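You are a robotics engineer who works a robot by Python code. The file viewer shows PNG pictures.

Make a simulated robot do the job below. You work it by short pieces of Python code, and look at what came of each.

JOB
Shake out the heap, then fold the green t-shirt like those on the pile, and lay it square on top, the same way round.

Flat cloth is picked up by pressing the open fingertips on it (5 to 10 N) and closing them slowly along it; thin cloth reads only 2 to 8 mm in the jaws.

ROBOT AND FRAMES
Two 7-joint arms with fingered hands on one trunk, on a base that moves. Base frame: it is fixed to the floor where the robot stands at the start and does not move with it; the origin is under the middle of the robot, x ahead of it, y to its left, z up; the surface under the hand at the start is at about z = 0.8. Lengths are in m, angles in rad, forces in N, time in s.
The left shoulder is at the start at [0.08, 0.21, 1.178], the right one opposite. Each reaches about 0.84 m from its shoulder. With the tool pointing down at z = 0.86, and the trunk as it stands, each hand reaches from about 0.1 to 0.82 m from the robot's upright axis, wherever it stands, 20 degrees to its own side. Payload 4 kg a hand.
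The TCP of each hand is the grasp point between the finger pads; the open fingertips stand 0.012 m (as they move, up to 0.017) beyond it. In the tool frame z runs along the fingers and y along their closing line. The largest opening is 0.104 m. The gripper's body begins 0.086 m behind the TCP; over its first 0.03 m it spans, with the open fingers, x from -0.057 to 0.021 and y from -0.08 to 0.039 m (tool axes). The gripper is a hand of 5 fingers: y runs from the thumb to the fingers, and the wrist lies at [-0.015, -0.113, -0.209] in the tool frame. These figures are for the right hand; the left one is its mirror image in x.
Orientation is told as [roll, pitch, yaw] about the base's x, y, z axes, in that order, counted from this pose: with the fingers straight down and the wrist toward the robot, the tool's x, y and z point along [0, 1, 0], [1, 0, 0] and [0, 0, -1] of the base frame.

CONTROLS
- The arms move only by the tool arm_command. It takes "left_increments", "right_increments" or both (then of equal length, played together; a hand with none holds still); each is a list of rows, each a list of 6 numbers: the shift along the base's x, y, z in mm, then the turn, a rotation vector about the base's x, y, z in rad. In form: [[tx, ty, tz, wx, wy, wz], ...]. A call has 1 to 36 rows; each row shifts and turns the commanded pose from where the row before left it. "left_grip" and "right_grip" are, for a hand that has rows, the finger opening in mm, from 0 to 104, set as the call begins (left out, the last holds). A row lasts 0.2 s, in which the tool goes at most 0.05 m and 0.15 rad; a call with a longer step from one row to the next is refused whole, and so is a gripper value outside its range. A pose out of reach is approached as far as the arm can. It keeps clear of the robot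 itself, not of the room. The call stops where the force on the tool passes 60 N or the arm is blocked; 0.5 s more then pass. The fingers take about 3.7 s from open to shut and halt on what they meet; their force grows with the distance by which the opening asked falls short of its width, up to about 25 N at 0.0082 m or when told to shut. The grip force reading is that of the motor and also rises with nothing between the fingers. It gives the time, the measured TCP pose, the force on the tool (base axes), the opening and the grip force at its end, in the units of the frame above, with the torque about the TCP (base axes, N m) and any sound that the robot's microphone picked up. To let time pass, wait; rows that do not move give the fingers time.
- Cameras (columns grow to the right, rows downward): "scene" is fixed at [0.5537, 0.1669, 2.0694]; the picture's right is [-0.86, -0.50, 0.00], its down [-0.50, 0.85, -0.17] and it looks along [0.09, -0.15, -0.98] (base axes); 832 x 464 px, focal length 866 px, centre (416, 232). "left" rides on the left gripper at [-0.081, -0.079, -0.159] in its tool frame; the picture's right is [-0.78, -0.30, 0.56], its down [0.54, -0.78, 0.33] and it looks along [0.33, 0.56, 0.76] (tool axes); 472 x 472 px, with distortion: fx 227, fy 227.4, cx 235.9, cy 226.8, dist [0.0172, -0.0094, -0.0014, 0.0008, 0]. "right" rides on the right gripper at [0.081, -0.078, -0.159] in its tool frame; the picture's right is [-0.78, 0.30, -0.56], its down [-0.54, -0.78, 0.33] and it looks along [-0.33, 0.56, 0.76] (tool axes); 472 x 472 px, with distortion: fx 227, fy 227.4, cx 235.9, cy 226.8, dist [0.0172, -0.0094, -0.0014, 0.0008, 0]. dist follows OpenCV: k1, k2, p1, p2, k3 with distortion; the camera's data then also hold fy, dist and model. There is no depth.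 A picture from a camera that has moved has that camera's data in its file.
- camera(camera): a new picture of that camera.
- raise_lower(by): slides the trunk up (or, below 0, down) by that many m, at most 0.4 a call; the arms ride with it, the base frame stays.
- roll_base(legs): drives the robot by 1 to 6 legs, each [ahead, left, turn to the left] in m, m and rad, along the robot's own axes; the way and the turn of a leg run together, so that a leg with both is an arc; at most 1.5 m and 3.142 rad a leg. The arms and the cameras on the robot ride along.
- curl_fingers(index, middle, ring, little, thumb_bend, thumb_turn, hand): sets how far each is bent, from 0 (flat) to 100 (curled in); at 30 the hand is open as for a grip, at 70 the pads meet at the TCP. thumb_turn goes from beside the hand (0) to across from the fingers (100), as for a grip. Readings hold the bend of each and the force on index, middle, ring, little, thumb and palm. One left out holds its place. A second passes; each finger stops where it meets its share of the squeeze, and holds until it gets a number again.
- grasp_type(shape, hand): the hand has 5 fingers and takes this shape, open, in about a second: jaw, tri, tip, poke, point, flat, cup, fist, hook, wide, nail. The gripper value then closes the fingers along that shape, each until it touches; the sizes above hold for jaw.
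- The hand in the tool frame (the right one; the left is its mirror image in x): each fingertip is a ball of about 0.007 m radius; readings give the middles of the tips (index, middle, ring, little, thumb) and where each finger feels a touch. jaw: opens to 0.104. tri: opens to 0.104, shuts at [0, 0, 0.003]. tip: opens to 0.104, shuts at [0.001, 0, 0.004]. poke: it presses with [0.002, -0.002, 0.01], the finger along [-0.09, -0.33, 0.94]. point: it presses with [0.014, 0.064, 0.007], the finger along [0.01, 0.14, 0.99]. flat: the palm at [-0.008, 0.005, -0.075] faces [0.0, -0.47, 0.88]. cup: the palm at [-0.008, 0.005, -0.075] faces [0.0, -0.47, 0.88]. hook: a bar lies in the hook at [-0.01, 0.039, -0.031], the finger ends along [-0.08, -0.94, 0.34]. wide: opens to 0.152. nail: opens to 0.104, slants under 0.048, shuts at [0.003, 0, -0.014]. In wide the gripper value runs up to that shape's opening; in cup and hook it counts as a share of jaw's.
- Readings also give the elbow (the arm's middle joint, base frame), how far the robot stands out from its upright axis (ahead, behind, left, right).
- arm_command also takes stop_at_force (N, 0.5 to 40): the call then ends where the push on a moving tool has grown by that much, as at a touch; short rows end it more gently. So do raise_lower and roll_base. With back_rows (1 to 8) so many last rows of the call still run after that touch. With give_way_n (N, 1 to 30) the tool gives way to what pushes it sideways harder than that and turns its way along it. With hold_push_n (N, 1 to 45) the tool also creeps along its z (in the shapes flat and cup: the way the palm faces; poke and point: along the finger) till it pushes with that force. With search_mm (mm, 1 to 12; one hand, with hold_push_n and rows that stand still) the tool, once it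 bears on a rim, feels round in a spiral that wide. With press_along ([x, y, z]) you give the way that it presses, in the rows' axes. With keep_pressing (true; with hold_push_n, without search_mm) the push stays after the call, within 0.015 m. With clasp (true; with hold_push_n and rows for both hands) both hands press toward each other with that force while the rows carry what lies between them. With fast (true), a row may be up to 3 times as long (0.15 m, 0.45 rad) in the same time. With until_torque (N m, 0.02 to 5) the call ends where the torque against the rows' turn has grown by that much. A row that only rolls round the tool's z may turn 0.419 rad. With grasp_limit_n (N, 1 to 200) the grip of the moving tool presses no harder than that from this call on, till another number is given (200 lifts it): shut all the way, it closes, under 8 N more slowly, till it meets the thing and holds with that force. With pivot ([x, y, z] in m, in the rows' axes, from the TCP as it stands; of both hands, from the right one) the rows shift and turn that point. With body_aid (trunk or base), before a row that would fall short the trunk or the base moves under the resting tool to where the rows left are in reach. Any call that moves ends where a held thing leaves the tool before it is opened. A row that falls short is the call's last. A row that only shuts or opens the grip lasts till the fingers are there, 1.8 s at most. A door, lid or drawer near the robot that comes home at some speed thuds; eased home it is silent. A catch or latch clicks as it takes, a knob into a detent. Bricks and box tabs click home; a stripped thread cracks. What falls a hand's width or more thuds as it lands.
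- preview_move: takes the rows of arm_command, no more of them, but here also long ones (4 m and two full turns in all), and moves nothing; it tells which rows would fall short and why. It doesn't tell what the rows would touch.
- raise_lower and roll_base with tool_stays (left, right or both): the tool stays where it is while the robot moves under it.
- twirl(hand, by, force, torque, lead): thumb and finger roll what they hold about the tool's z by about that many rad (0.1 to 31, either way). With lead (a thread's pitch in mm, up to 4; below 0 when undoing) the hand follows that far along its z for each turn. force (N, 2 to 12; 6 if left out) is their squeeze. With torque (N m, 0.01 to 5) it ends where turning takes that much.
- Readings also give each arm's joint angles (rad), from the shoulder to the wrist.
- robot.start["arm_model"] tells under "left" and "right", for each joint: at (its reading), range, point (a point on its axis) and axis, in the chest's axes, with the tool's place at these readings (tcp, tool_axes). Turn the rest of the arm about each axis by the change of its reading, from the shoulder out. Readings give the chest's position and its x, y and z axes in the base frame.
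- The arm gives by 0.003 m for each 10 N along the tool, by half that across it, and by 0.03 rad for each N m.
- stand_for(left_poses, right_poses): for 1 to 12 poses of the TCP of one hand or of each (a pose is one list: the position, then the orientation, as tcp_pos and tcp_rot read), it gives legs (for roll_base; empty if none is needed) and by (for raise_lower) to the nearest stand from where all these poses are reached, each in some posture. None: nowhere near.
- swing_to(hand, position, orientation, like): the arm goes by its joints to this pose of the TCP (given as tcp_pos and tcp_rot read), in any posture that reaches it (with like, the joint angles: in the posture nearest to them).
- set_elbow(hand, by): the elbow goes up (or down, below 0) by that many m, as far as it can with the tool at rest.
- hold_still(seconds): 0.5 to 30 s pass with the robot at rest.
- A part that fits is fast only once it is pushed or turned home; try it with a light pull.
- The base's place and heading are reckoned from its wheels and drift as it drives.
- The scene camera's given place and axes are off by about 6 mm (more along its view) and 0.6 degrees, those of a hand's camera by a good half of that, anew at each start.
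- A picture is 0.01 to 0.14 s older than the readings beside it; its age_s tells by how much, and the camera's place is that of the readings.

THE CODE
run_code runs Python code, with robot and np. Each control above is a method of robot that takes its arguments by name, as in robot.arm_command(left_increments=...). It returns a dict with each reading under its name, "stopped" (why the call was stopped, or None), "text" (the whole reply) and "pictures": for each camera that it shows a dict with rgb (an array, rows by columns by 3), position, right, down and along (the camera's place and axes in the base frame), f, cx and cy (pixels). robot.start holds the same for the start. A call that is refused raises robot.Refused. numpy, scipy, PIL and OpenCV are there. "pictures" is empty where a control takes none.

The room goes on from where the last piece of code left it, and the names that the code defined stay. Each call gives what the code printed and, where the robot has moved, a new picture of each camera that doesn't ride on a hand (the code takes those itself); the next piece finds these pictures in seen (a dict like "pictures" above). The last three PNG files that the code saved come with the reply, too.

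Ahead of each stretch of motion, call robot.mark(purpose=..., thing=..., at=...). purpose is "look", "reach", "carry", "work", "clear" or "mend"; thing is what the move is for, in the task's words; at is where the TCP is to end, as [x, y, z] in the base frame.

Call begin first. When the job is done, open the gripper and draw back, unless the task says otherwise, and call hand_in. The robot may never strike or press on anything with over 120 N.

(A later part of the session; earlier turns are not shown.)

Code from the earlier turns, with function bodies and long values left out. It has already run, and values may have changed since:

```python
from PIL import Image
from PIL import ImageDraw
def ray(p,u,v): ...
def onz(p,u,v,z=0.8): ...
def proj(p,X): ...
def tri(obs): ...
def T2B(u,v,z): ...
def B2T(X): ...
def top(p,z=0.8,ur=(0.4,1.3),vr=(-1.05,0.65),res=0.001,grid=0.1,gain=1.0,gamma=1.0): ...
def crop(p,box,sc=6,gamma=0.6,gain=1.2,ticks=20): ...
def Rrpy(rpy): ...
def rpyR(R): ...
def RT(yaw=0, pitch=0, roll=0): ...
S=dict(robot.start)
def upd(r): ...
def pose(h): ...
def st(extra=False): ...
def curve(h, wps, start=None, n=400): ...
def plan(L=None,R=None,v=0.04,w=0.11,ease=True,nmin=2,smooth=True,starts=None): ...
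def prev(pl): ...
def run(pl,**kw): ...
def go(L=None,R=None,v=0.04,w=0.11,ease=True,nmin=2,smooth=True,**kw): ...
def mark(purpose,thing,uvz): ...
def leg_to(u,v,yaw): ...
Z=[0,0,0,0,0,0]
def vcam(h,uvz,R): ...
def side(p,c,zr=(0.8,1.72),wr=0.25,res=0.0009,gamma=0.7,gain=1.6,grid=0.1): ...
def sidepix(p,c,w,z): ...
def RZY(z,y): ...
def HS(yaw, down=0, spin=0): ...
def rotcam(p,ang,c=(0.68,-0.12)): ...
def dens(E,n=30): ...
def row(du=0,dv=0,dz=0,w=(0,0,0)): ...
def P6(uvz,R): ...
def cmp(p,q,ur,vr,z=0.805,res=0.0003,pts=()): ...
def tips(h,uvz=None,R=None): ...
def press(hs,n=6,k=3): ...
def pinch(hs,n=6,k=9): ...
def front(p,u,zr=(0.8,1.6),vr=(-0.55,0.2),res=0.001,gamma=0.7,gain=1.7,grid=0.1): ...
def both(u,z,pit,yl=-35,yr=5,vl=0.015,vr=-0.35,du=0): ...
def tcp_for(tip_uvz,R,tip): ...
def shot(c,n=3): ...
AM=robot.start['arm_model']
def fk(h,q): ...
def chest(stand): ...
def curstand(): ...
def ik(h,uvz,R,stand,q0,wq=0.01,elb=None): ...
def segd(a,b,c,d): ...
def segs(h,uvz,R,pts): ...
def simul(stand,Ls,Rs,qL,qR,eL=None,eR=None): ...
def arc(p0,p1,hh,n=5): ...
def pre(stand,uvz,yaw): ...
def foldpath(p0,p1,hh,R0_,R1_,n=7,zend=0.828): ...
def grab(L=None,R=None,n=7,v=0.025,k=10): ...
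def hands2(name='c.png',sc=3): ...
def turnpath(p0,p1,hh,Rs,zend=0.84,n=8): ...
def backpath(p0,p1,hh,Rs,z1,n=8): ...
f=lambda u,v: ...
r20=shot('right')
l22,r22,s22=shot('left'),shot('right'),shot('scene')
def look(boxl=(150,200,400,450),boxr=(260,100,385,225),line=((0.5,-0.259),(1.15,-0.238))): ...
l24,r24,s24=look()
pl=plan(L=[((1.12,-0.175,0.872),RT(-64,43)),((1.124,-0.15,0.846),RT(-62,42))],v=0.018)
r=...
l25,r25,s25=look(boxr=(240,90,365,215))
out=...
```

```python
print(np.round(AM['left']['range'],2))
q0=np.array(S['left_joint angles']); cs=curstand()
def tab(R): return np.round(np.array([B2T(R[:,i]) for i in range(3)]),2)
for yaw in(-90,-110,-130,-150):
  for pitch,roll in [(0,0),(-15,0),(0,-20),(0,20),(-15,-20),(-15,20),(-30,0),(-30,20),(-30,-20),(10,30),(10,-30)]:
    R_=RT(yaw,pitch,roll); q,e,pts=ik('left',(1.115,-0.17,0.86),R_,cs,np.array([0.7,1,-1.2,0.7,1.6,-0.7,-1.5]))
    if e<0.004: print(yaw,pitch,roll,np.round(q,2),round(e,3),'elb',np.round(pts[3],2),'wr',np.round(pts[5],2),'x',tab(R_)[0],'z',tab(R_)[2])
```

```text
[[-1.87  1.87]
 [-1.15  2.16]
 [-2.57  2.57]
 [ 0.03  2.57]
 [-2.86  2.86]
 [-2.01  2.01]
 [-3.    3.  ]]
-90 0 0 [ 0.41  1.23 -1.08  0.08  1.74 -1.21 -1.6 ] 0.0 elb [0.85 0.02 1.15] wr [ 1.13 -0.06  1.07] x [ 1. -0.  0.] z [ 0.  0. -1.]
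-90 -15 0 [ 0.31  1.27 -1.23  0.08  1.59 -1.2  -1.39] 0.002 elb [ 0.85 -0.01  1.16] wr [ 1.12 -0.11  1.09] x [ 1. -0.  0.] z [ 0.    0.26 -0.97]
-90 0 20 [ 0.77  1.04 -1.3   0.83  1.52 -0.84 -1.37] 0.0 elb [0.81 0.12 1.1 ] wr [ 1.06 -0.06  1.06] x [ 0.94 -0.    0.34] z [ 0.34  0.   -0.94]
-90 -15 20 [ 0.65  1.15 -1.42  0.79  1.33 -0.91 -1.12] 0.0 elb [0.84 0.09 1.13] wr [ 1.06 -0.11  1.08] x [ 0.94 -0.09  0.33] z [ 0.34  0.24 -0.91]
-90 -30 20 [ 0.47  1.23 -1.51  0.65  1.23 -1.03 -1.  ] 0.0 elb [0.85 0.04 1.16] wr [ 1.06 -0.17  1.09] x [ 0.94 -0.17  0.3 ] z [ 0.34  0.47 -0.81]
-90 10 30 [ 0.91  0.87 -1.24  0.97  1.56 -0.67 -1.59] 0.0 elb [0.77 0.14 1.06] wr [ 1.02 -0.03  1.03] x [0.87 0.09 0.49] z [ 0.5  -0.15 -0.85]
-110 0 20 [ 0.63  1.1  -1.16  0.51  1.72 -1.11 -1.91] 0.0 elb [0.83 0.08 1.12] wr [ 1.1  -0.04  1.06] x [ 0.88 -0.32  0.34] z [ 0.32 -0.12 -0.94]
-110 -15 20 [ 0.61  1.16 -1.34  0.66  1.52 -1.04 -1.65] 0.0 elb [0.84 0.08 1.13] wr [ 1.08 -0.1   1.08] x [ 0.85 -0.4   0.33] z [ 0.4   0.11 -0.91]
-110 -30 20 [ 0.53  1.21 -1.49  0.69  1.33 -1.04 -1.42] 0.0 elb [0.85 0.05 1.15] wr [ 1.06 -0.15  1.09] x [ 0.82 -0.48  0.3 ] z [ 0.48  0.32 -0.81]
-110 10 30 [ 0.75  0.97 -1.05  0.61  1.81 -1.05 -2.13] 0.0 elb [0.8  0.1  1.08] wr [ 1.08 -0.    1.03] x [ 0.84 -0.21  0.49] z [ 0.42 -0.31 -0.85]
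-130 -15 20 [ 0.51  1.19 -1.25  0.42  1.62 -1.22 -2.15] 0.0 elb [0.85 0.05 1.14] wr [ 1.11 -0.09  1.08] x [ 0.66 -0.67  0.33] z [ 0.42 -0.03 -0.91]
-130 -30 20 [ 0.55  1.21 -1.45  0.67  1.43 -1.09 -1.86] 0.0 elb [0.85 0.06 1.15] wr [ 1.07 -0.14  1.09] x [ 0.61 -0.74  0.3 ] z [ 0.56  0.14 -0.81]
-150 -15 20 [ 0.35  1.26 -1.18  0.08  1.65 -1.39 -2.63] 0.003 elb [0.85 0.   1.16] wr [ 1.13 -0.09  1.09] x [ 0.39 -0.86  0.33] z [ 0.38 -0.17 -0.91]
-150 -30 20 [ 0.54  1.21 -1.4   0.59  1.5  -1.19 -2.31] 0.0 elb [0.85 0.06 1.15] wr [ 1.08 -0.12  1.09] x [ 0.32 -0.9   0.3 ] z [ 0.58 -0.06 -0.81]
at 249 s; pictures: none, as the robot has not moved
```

```python
mark('work','green t-shirt: fold the right side in',(1.105,-0.185,0.865))
path=[((1.112,-0.19,0.875),RT(-95,3,15)),((1.10,-0.205,0.883),RT(-132,-22,20)),((1.105,-0.185,0.865),RT(-150,-30,20))]
pl=plan(L=path,v=0.025,w=0.13); r=prev(pl)
if 'every row' in r['text']:
    r=run(pl); st(True)
    l26,r26,s26=look(boxl=(100,150,400,450),boxr=(240,90,365,215))
```

```text
PREVIEW every row is in reach
left fingertips at the last pose, as now bent (base frame): [[1.074, 0.303, 0.856], [1.088, 0.291, 0.863], [1.097, 0.285, 0.873], [1.1, 0.271, 0.887], [1.085, 0.31, 0.866]]
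rows 17 wall 71.2 | 
t 253.2 stopped None base [ 0.397 -0.108] -30.3 chest z 1.2564
  left UVZ [ 1.105  -0.1853  0.8648] yaw,pitch,roll [-150.2  -30.1   20.2] F [-1.  -1.1 -2.5] gap 0.0 gf 24.9 [0.1, 0.1, 0.0, 0.1, 0.0, 0.0] elb [0.85 0.06 1.15]
    q [0.555, 1.218, -1.447, 0.681, 1.51, -1.176, -2.231] tips [[-0.0055, 0.0068, 0.0055], [0.0147, 0.0033, 0.0037], [0.0268, -0.0002, 0.0001], [0.0425, 0.0013, -0.0117], [-0.0028, -0.008, 0.004]]
  right UVZ [ 0.6556 -0.0998  0.9052] yaw,pitch,roll [10.   8.1  0.1] F [ 1.2 -1.2  0.1] gap 0.0547 gf 0.0 [0.1, 0.0, 0.0, 0.0, 0.0, 0.0] elb [ 0.35 -0.34  0.96]
    q [-1.332, 0.003, -0.075, 1.986, -0.489, -1.361, 0.649] tips [[0.0054, 0.0353, 0.004], [-0.0104, 0.0356, 0.0039], [-0.0272, 0.0361, 0.0001], [-0.042, 0.0369, -0.012], [-0.0006, -0.0362, 0.0031]]
at 253 s; pictures: scene, c.png, a.png
```

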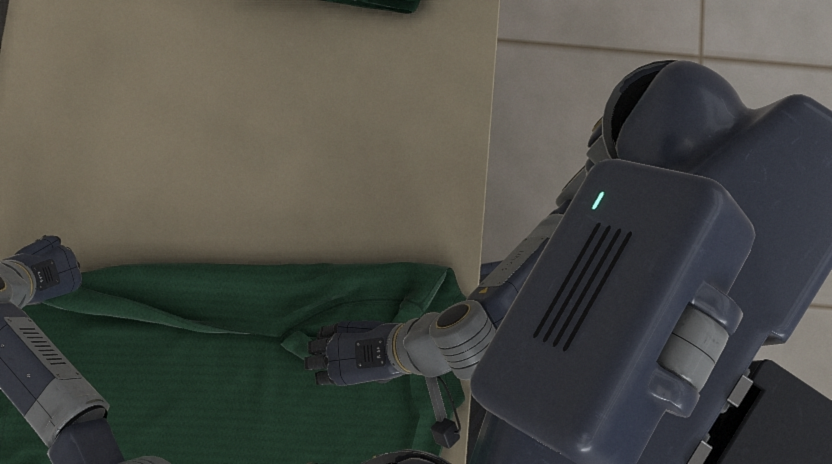

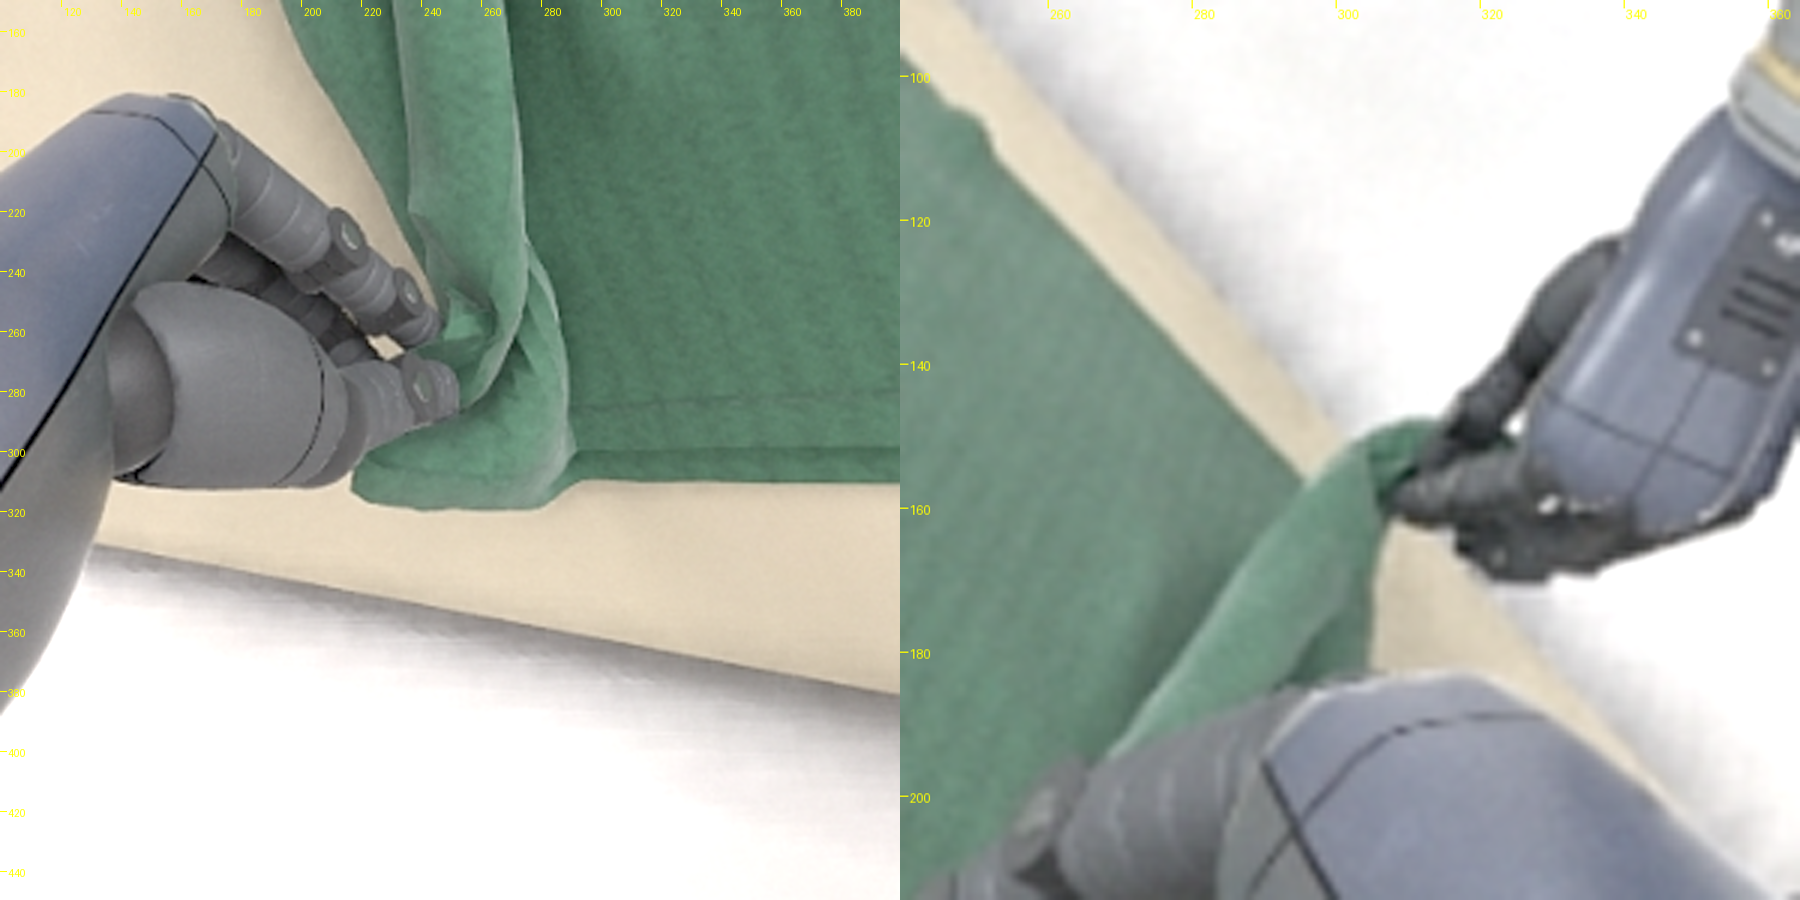

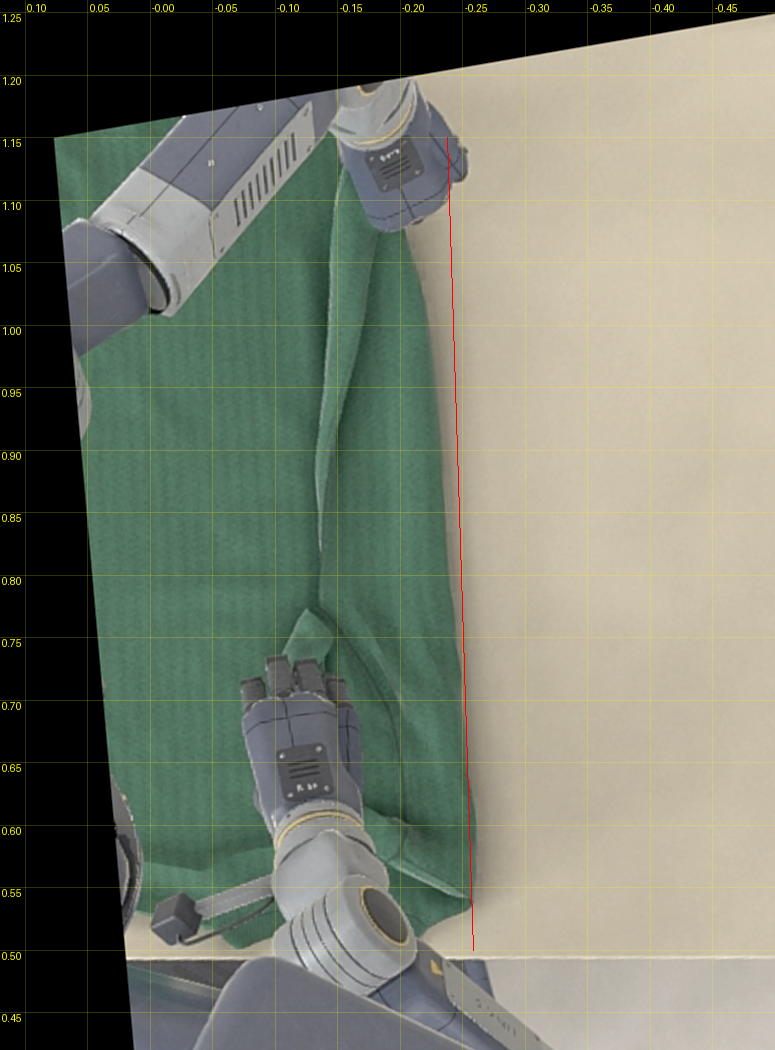

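```python
print(B2T(l26['position']))
a=top(l26,z=0.805,ur=(0.9,1.22),vr=(-0.32,-0.02),res=0.00035,gamma=0.8,gain=1.7,grid=0.02)
b=crop(l26,(200,200,314,330),7,0.8,1.8,10).resize((800,a.height))
Image.fromarray(np.hstack([a,b])).save('a.png')
crop(l26,(0,0,472,472),2,0.8,1.6,50).save('b.png')
```

```text
[ 1.04640289 -0.06878296  1.0084    ]
at 253 s; pictures: a.png, b.png
```

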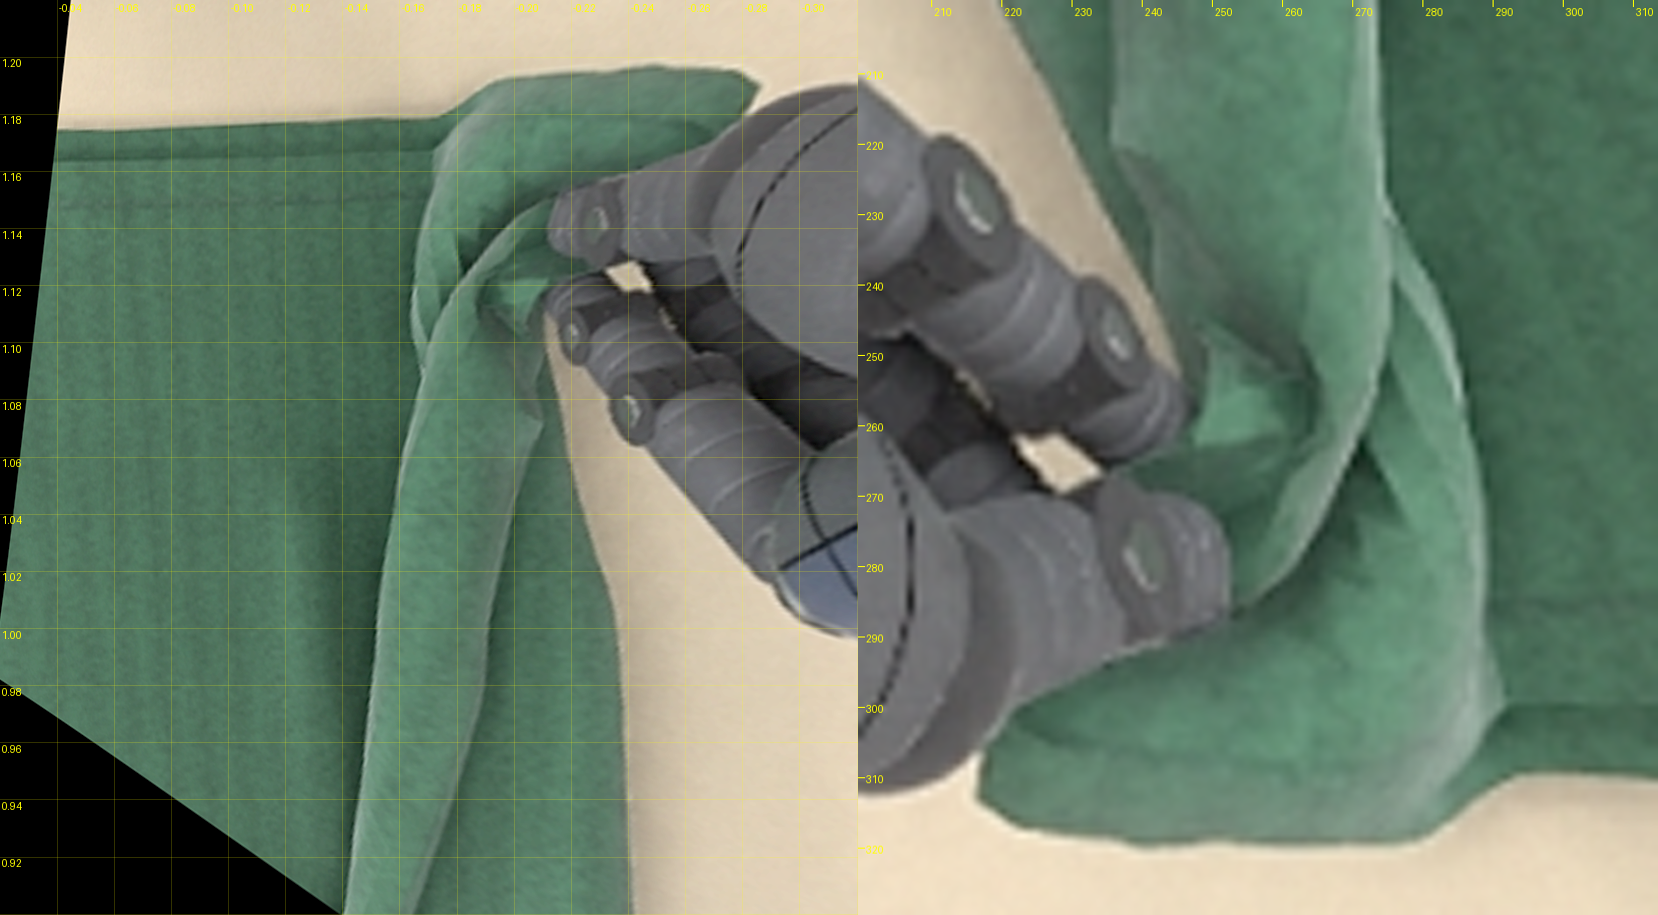

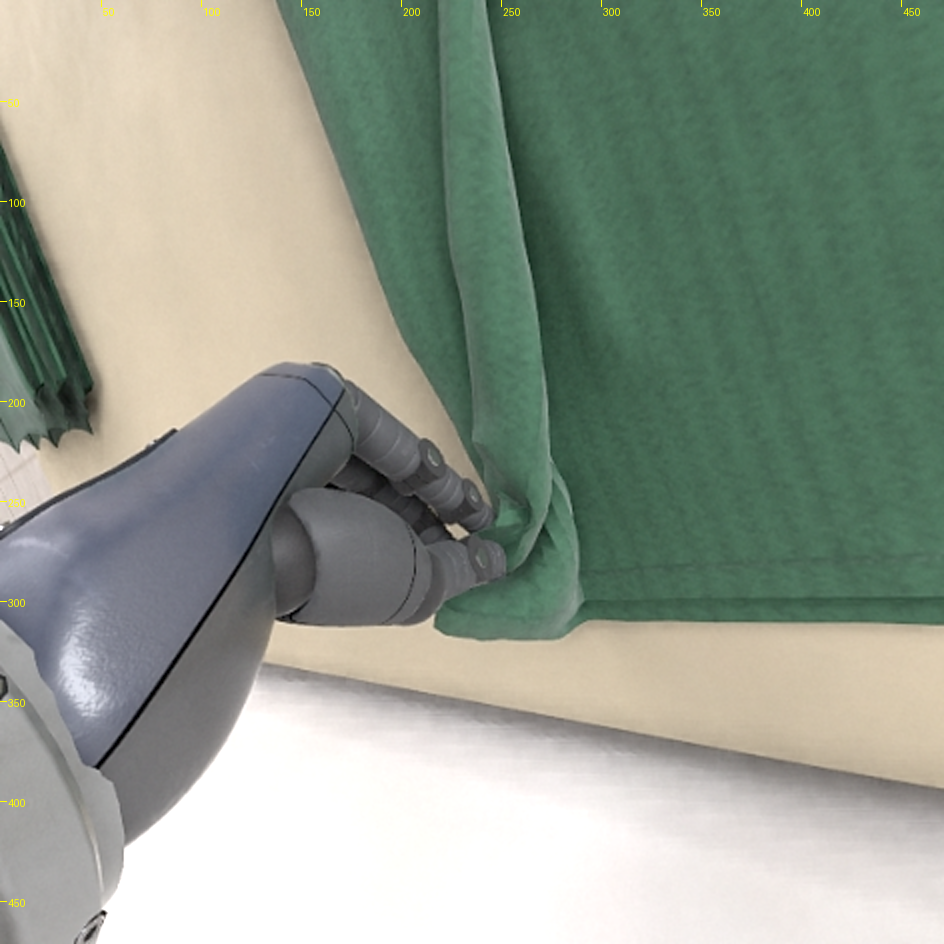

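```python
mark('work','green t-shirt: fold the right side in',(1.092,-0.258,0.84))
path=[((1.098,-0.225,0.855),RT(-150,-30,20)),((1.092,-0.258,0.84),RT(-150,-30,22))]
pl=plan(L=path,v=0.025,w=0.13); r=prev(pl)
if 'every row' in r['text']:
    r=run(pl); st(True)
    l27,r27,s27=look(boxl=(100,150,400,450),boxr=(260,110,385,235))
    top(l27,z=0.805,ur=(0.9,1.22),vr=(-0.36,-0.06),res=0.00035,gamma=0.8,gain=1.7,grid=0.02).save('b.png')
```

```text
PREVIEW every row is in reach
left fingertips at the last pose, as now bent (base frame): [[1.093, 0.232, 0.831], [1.108, 0.221, 0.84], [1.116, 0.214, 0.849], [1.118, 0.199, 0.863], [1.102, 0.24, 0.84]]
rows 5 wall 26.9 | 
t 255.0 stopped None base [ 0.397 -0.108] -30.3 chest z 1.2564
  left UVZ [ 1.0924 -0.258   0.8394] yaw,pitch,roll [-149.7  -30.2   22.2] F [-0.3  1.3 -2.5] gap 0.0 gf 24.8 [0.1, 0.0, 0.0, 0.0, 0.0, 0.1] elb [0.84 0.   1.14]
    q [0.339, 1.182, -1.391, 0.508, 1.497, -1.086, -2.225] tips [[-0.0055, 0.0068, 0.0055], [0.0147, 0.0033, 0.0037], [0.0268, -0.0002, 0.0001], [0.0425, 0.0013, -0.0117], [-0.0028, -0.008, 0.004]]
  right UVZ [ 0.6554 -0.0996  0.9053] yaw,pitch,roll [10.   8.1  0.1] F [ 1.1 -1.2  0.1] gap 0.0547 gf 0.0 [0.0, 0.0, 0.0, 0.1, 0.1, 0.1] elb [ 0.35 -0.34  0.96]
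    q [-1.332, 0.003, -0.075, 1.986, -0.489, -1.361, 0.649] tips [[0.0054, 0.0353, 0.004], [-0.0104, 0.0356, 0.0039], [-0.0272, 0.0361, 0.0001], [-0.042, 0.0369, -0.012], [-0.0006, -0.0362, 0.0031]]
at 255 s; pictures: scene, c.png, a.png, b.png
```

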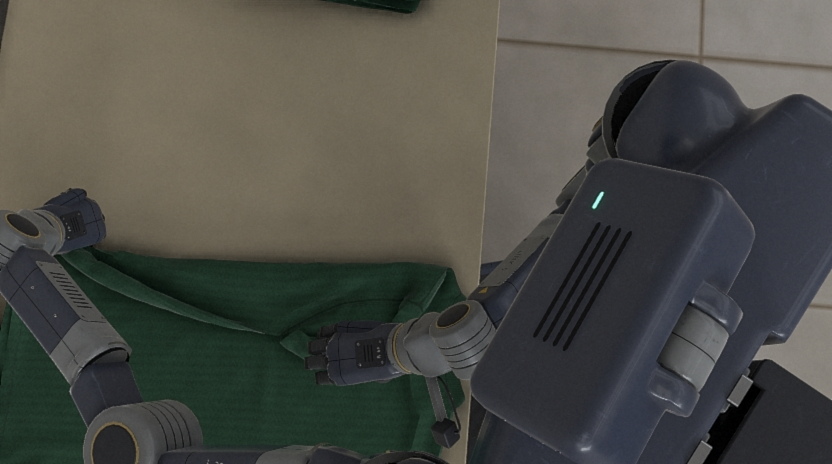

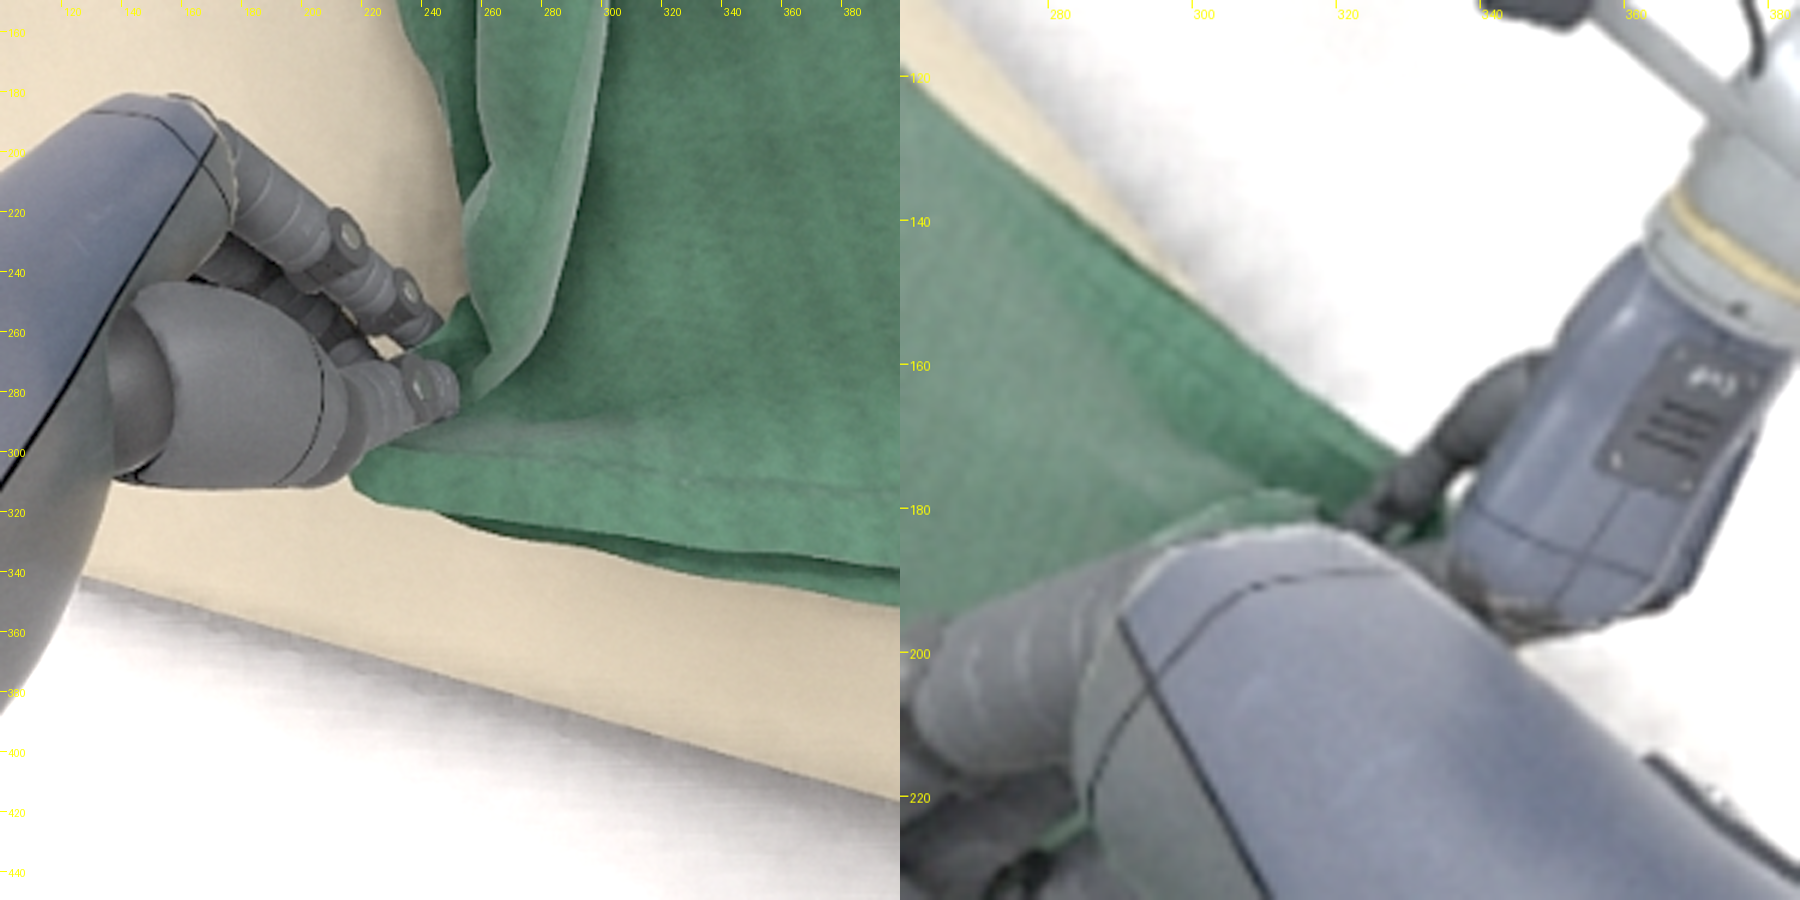

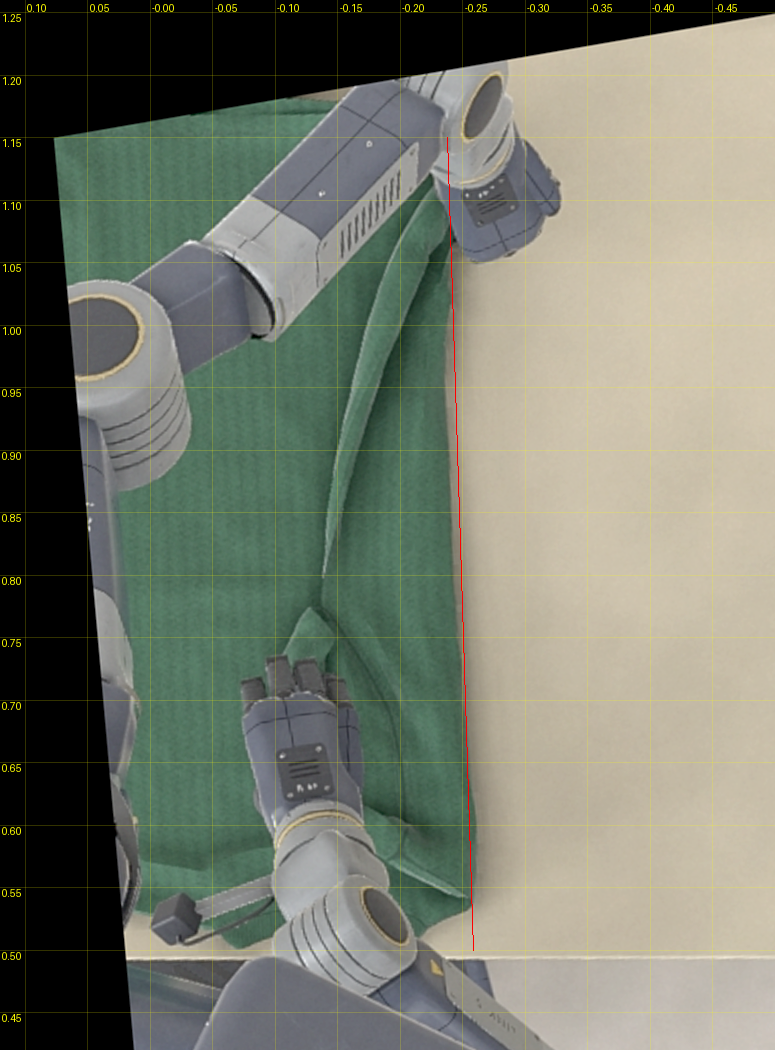

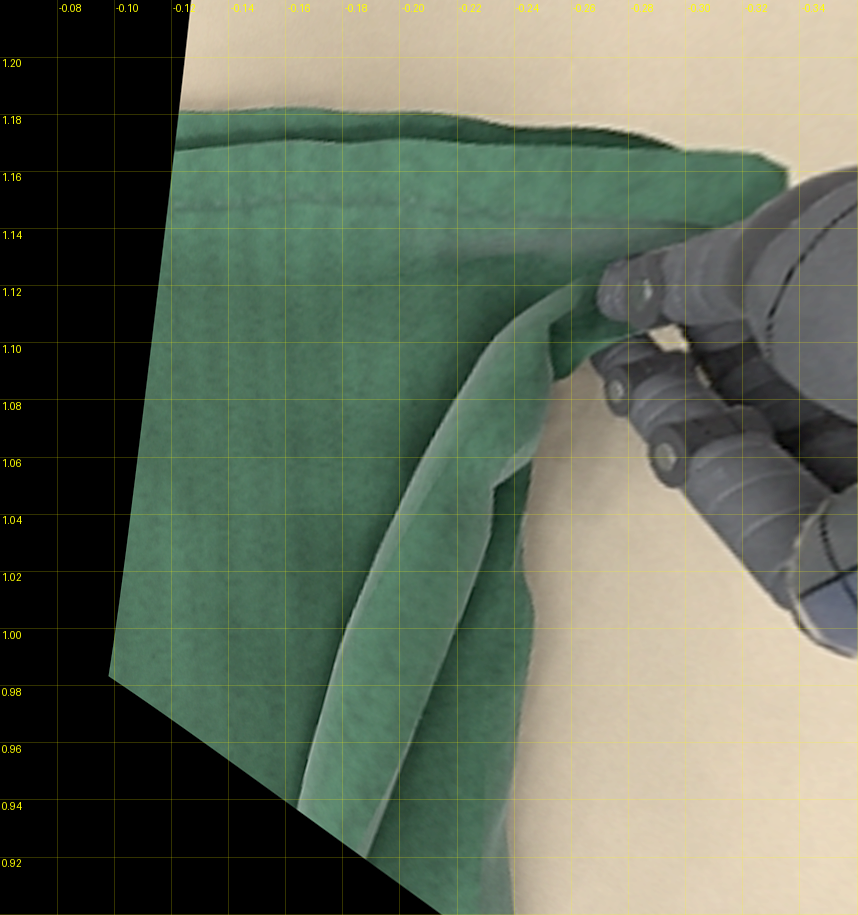

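```python
mark('work','green t-shirt: fold the right side in',(1.118,-0.16,0.842))
path=[((1.104,-0.225,0.838),RT(-150,-30,20)),((1.114,-0.195,0.84),RT(-150,-30,20))]
pl=plan(L=path,v=0.016,w=0.13); r=prev(pl)
if 'every row' in r['text']:
    r=run(pl); st(True)
    l28,r28,s28=look(boxl=(100,150,400,450),boxr=(260,110,385,235))
    top(l28,z=0.805,ur=(0.9,1.22),vr=(-0.33,-0.03),res=0.00035,gamma=0.8,gain=1.7,grid=0.02).save('b.png')
```

```text
PREVIEW every row is in reach
left fingertips at the last pose, as now bent (base frame): [[1.086, 0.298, 0.831], [1.101, 0.287, 0.84], [1.109, 0.28, 0.849], [1.112, 0.265, 0.862], [1.095, 0.307, 0.841]]
rows 6 wall 24.7 | 
t 256.6 stopped None base [ 0.397 -0.108] -30.3 chest z 1.2563
  left UVZ [ 1.1141 -0.1945  0.8406] yaw,pitch,roll [-150.1  -29.8   19.9] F [ 0.5 -1.3 -1.9] gap 0.0 gf 25.0 [0.1, 0.0, 0.0, 0.0, 0.1, 0.0] elb [0.85 0.03 1.14]
    q [0.449, 1.197, -1.417, 0.496, 1.539, -1.143, -2.323] tips [[-0.0055, 0.0068, 0.0055], [0.0147, 0.0033, 0.0037], [0.0268, -0.0002, 0.0001], [0.0425, 0.0013, -0.0117], [-0.0028, -0.008, 0.004]]
  right UVZ [ 0.6555 -0.0997  0.9052] yaw,pitch,roll [10.   8.1  0.1] F [ 0.9 -1.5  0. ] gap 0.0547 gf 0.0 [0.1, 0.0, 0.1, 0.1, 0.1, 0.1] elb [ 0.35 -0.34  0.96]
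    q [-1.332, 0.003, -0.075, 1.986, -0.489, -1.361, 0.649] tips [[0.0054, 0.0353, 0.004], [-0.0104, 0.0356, 0.0039], [-0.0272, 0.0361, 0.0001], [-0.042, 0.0369, -0.012], [-0.0006, -0.0362, 0.0031]]
at 257 s; pictures: scene, c.png, a.png, b.png
```

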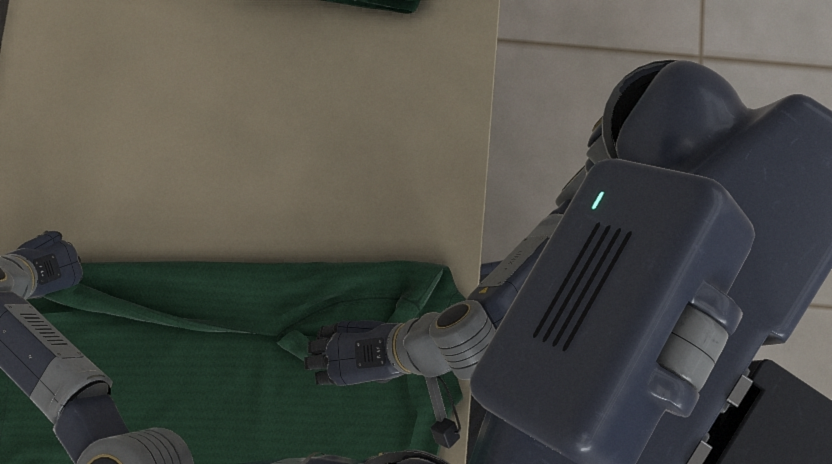

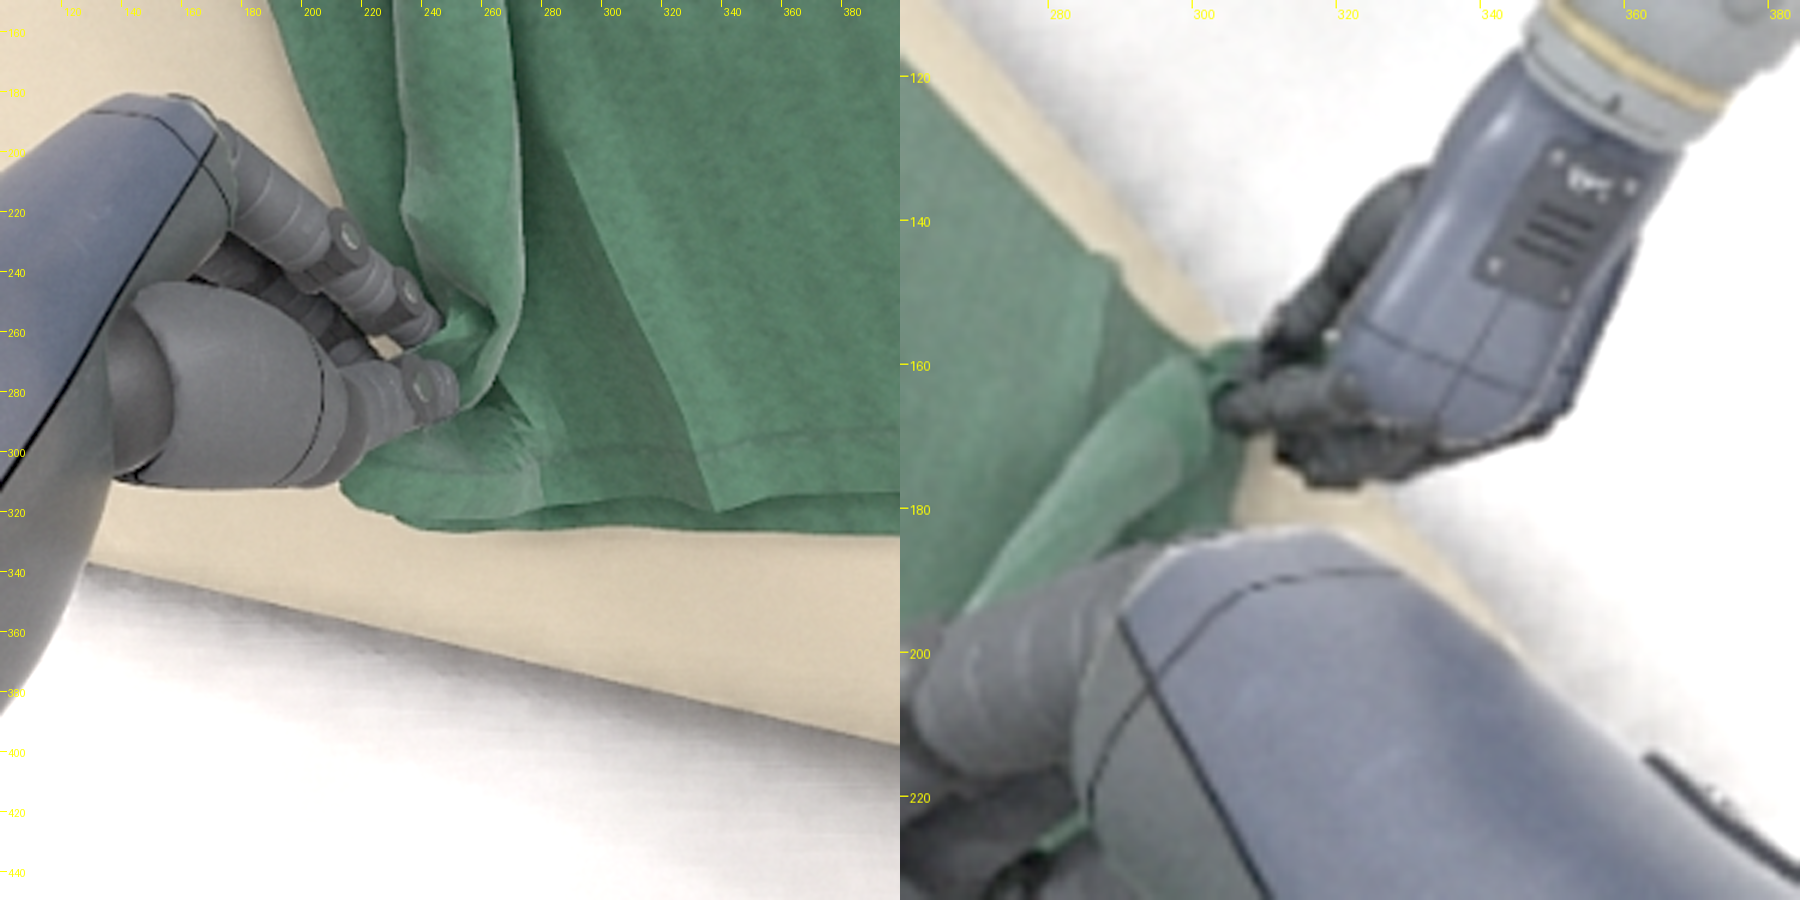

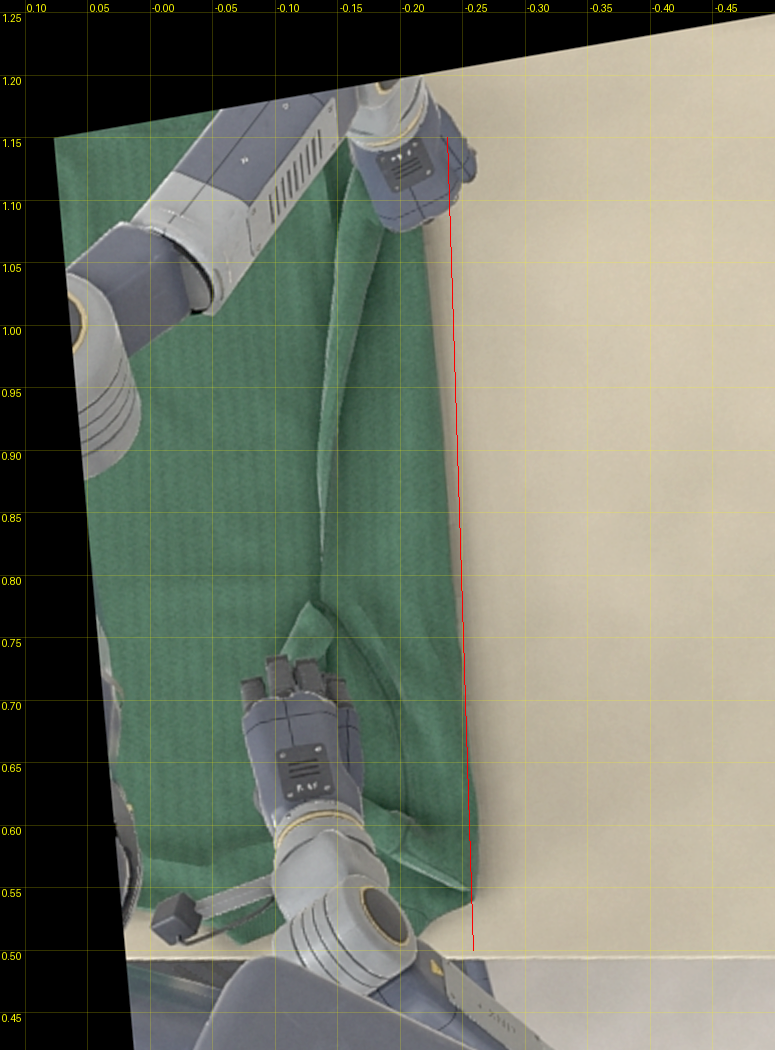

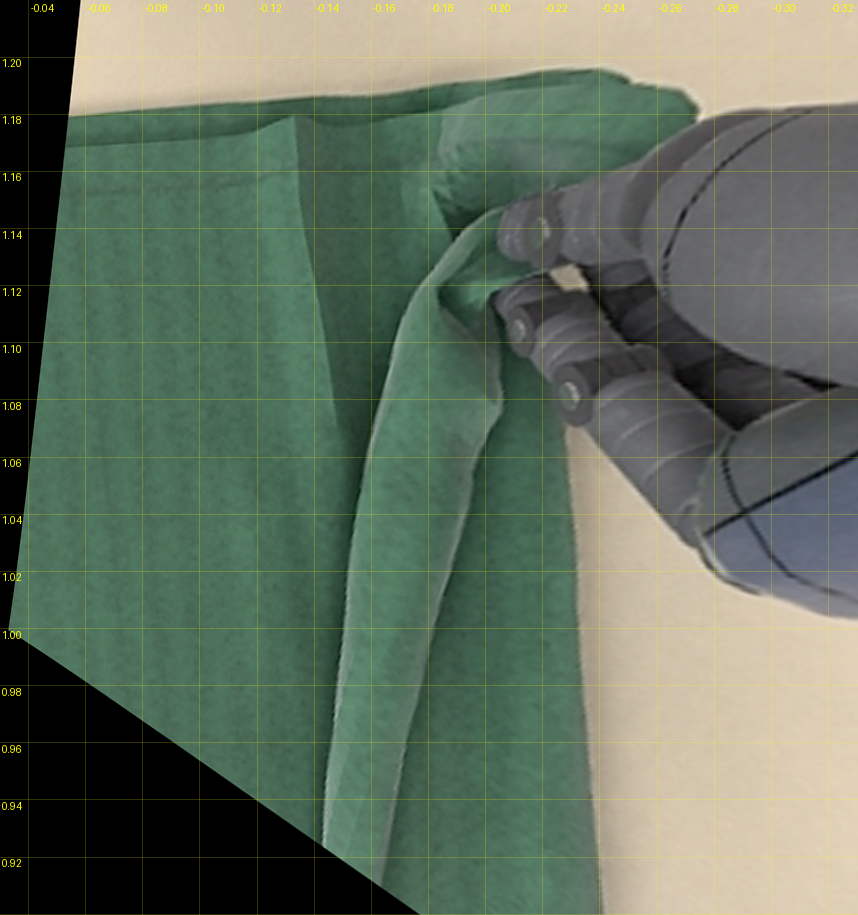

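```python
mark('work','green t-shirt: fold the right side in',(1.112,-0.19,0.843))
r=run({'left_increments':[row(0,0.002,0),row(0,0.002,0.001),row(-0.002,0,0.001),Z]},left_grip=34); st(True)
print(np.round(tips('left'),3))
l29,r29,s29=look(boxl=(150,100,400,350),boxr=(250,110,375,235))
top(l29,z=0.825,ur=(0.9,1.22),vr=(-0.3,-0.03),res=0.00035,gamma=0.8,gain=1.7,grid=0.02).save('b.png')
```

```text
rows 4 wall 16.0 | 
t 257.7 stopped None base [ 0.397 -0.108] -30.3 chest z 1.2563
  left UVZ [ 1.1122 -0.191   0.8425] yaw,pitch,roll [-150.2  -29.9   19.8] F [ 1.4  0.9 -1.9] gap 0.0346 gf 0.1 [0.0, 0.0, 0.1, 0.0, 0.1, 0.0] elb [0.85 0.04 1.14]
    q [0.471, 1.196, -1.422, 0.531, 1.531, -1.148, -2.307] tips [[-0.0058, 0.0242, 0.0045], [0.0105, 0.0238, 0.0034], [0.0267, 0.026, 0.0005], [0.0424, 0.0261, -0.012], [0.0003, -0.0245, 0.0042]]
  right UVZ [ 0.6554 -0.0997  0.9052] yaw,pitch,roll [10.   8.1  0.1] F [ 0.9 -1.5 -0.1] gap 0.0547 gf 0.0 [0.0, 0.1, 0.0, 0.1, 0.1, 0.0] elb [ 0.35 -0.34  0.96]
    q [-1.332, 0.003, -0.075, 1.986, -0.489, -1.361, 0.649] tips [[0.0054, 0.0353, 0.004], [-0.0104, 0.0356, 0.0039], [-0.0272, 0.0361, 0.0001], [-0.042, 0.0369, -0.012], [-0.0006, -0.0362, 0.0031]]
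[[ 1.095 -0.197  0.825]
 [ 1.1   -0.211  0.831]
 [ 1.101 -0.226  0.837]
 [ 1.099 -0.24   0.852]
 [ 1.133 -0.181  0.851]]
at 258 s; pictures: scene, c.png, a.png, b.png
```

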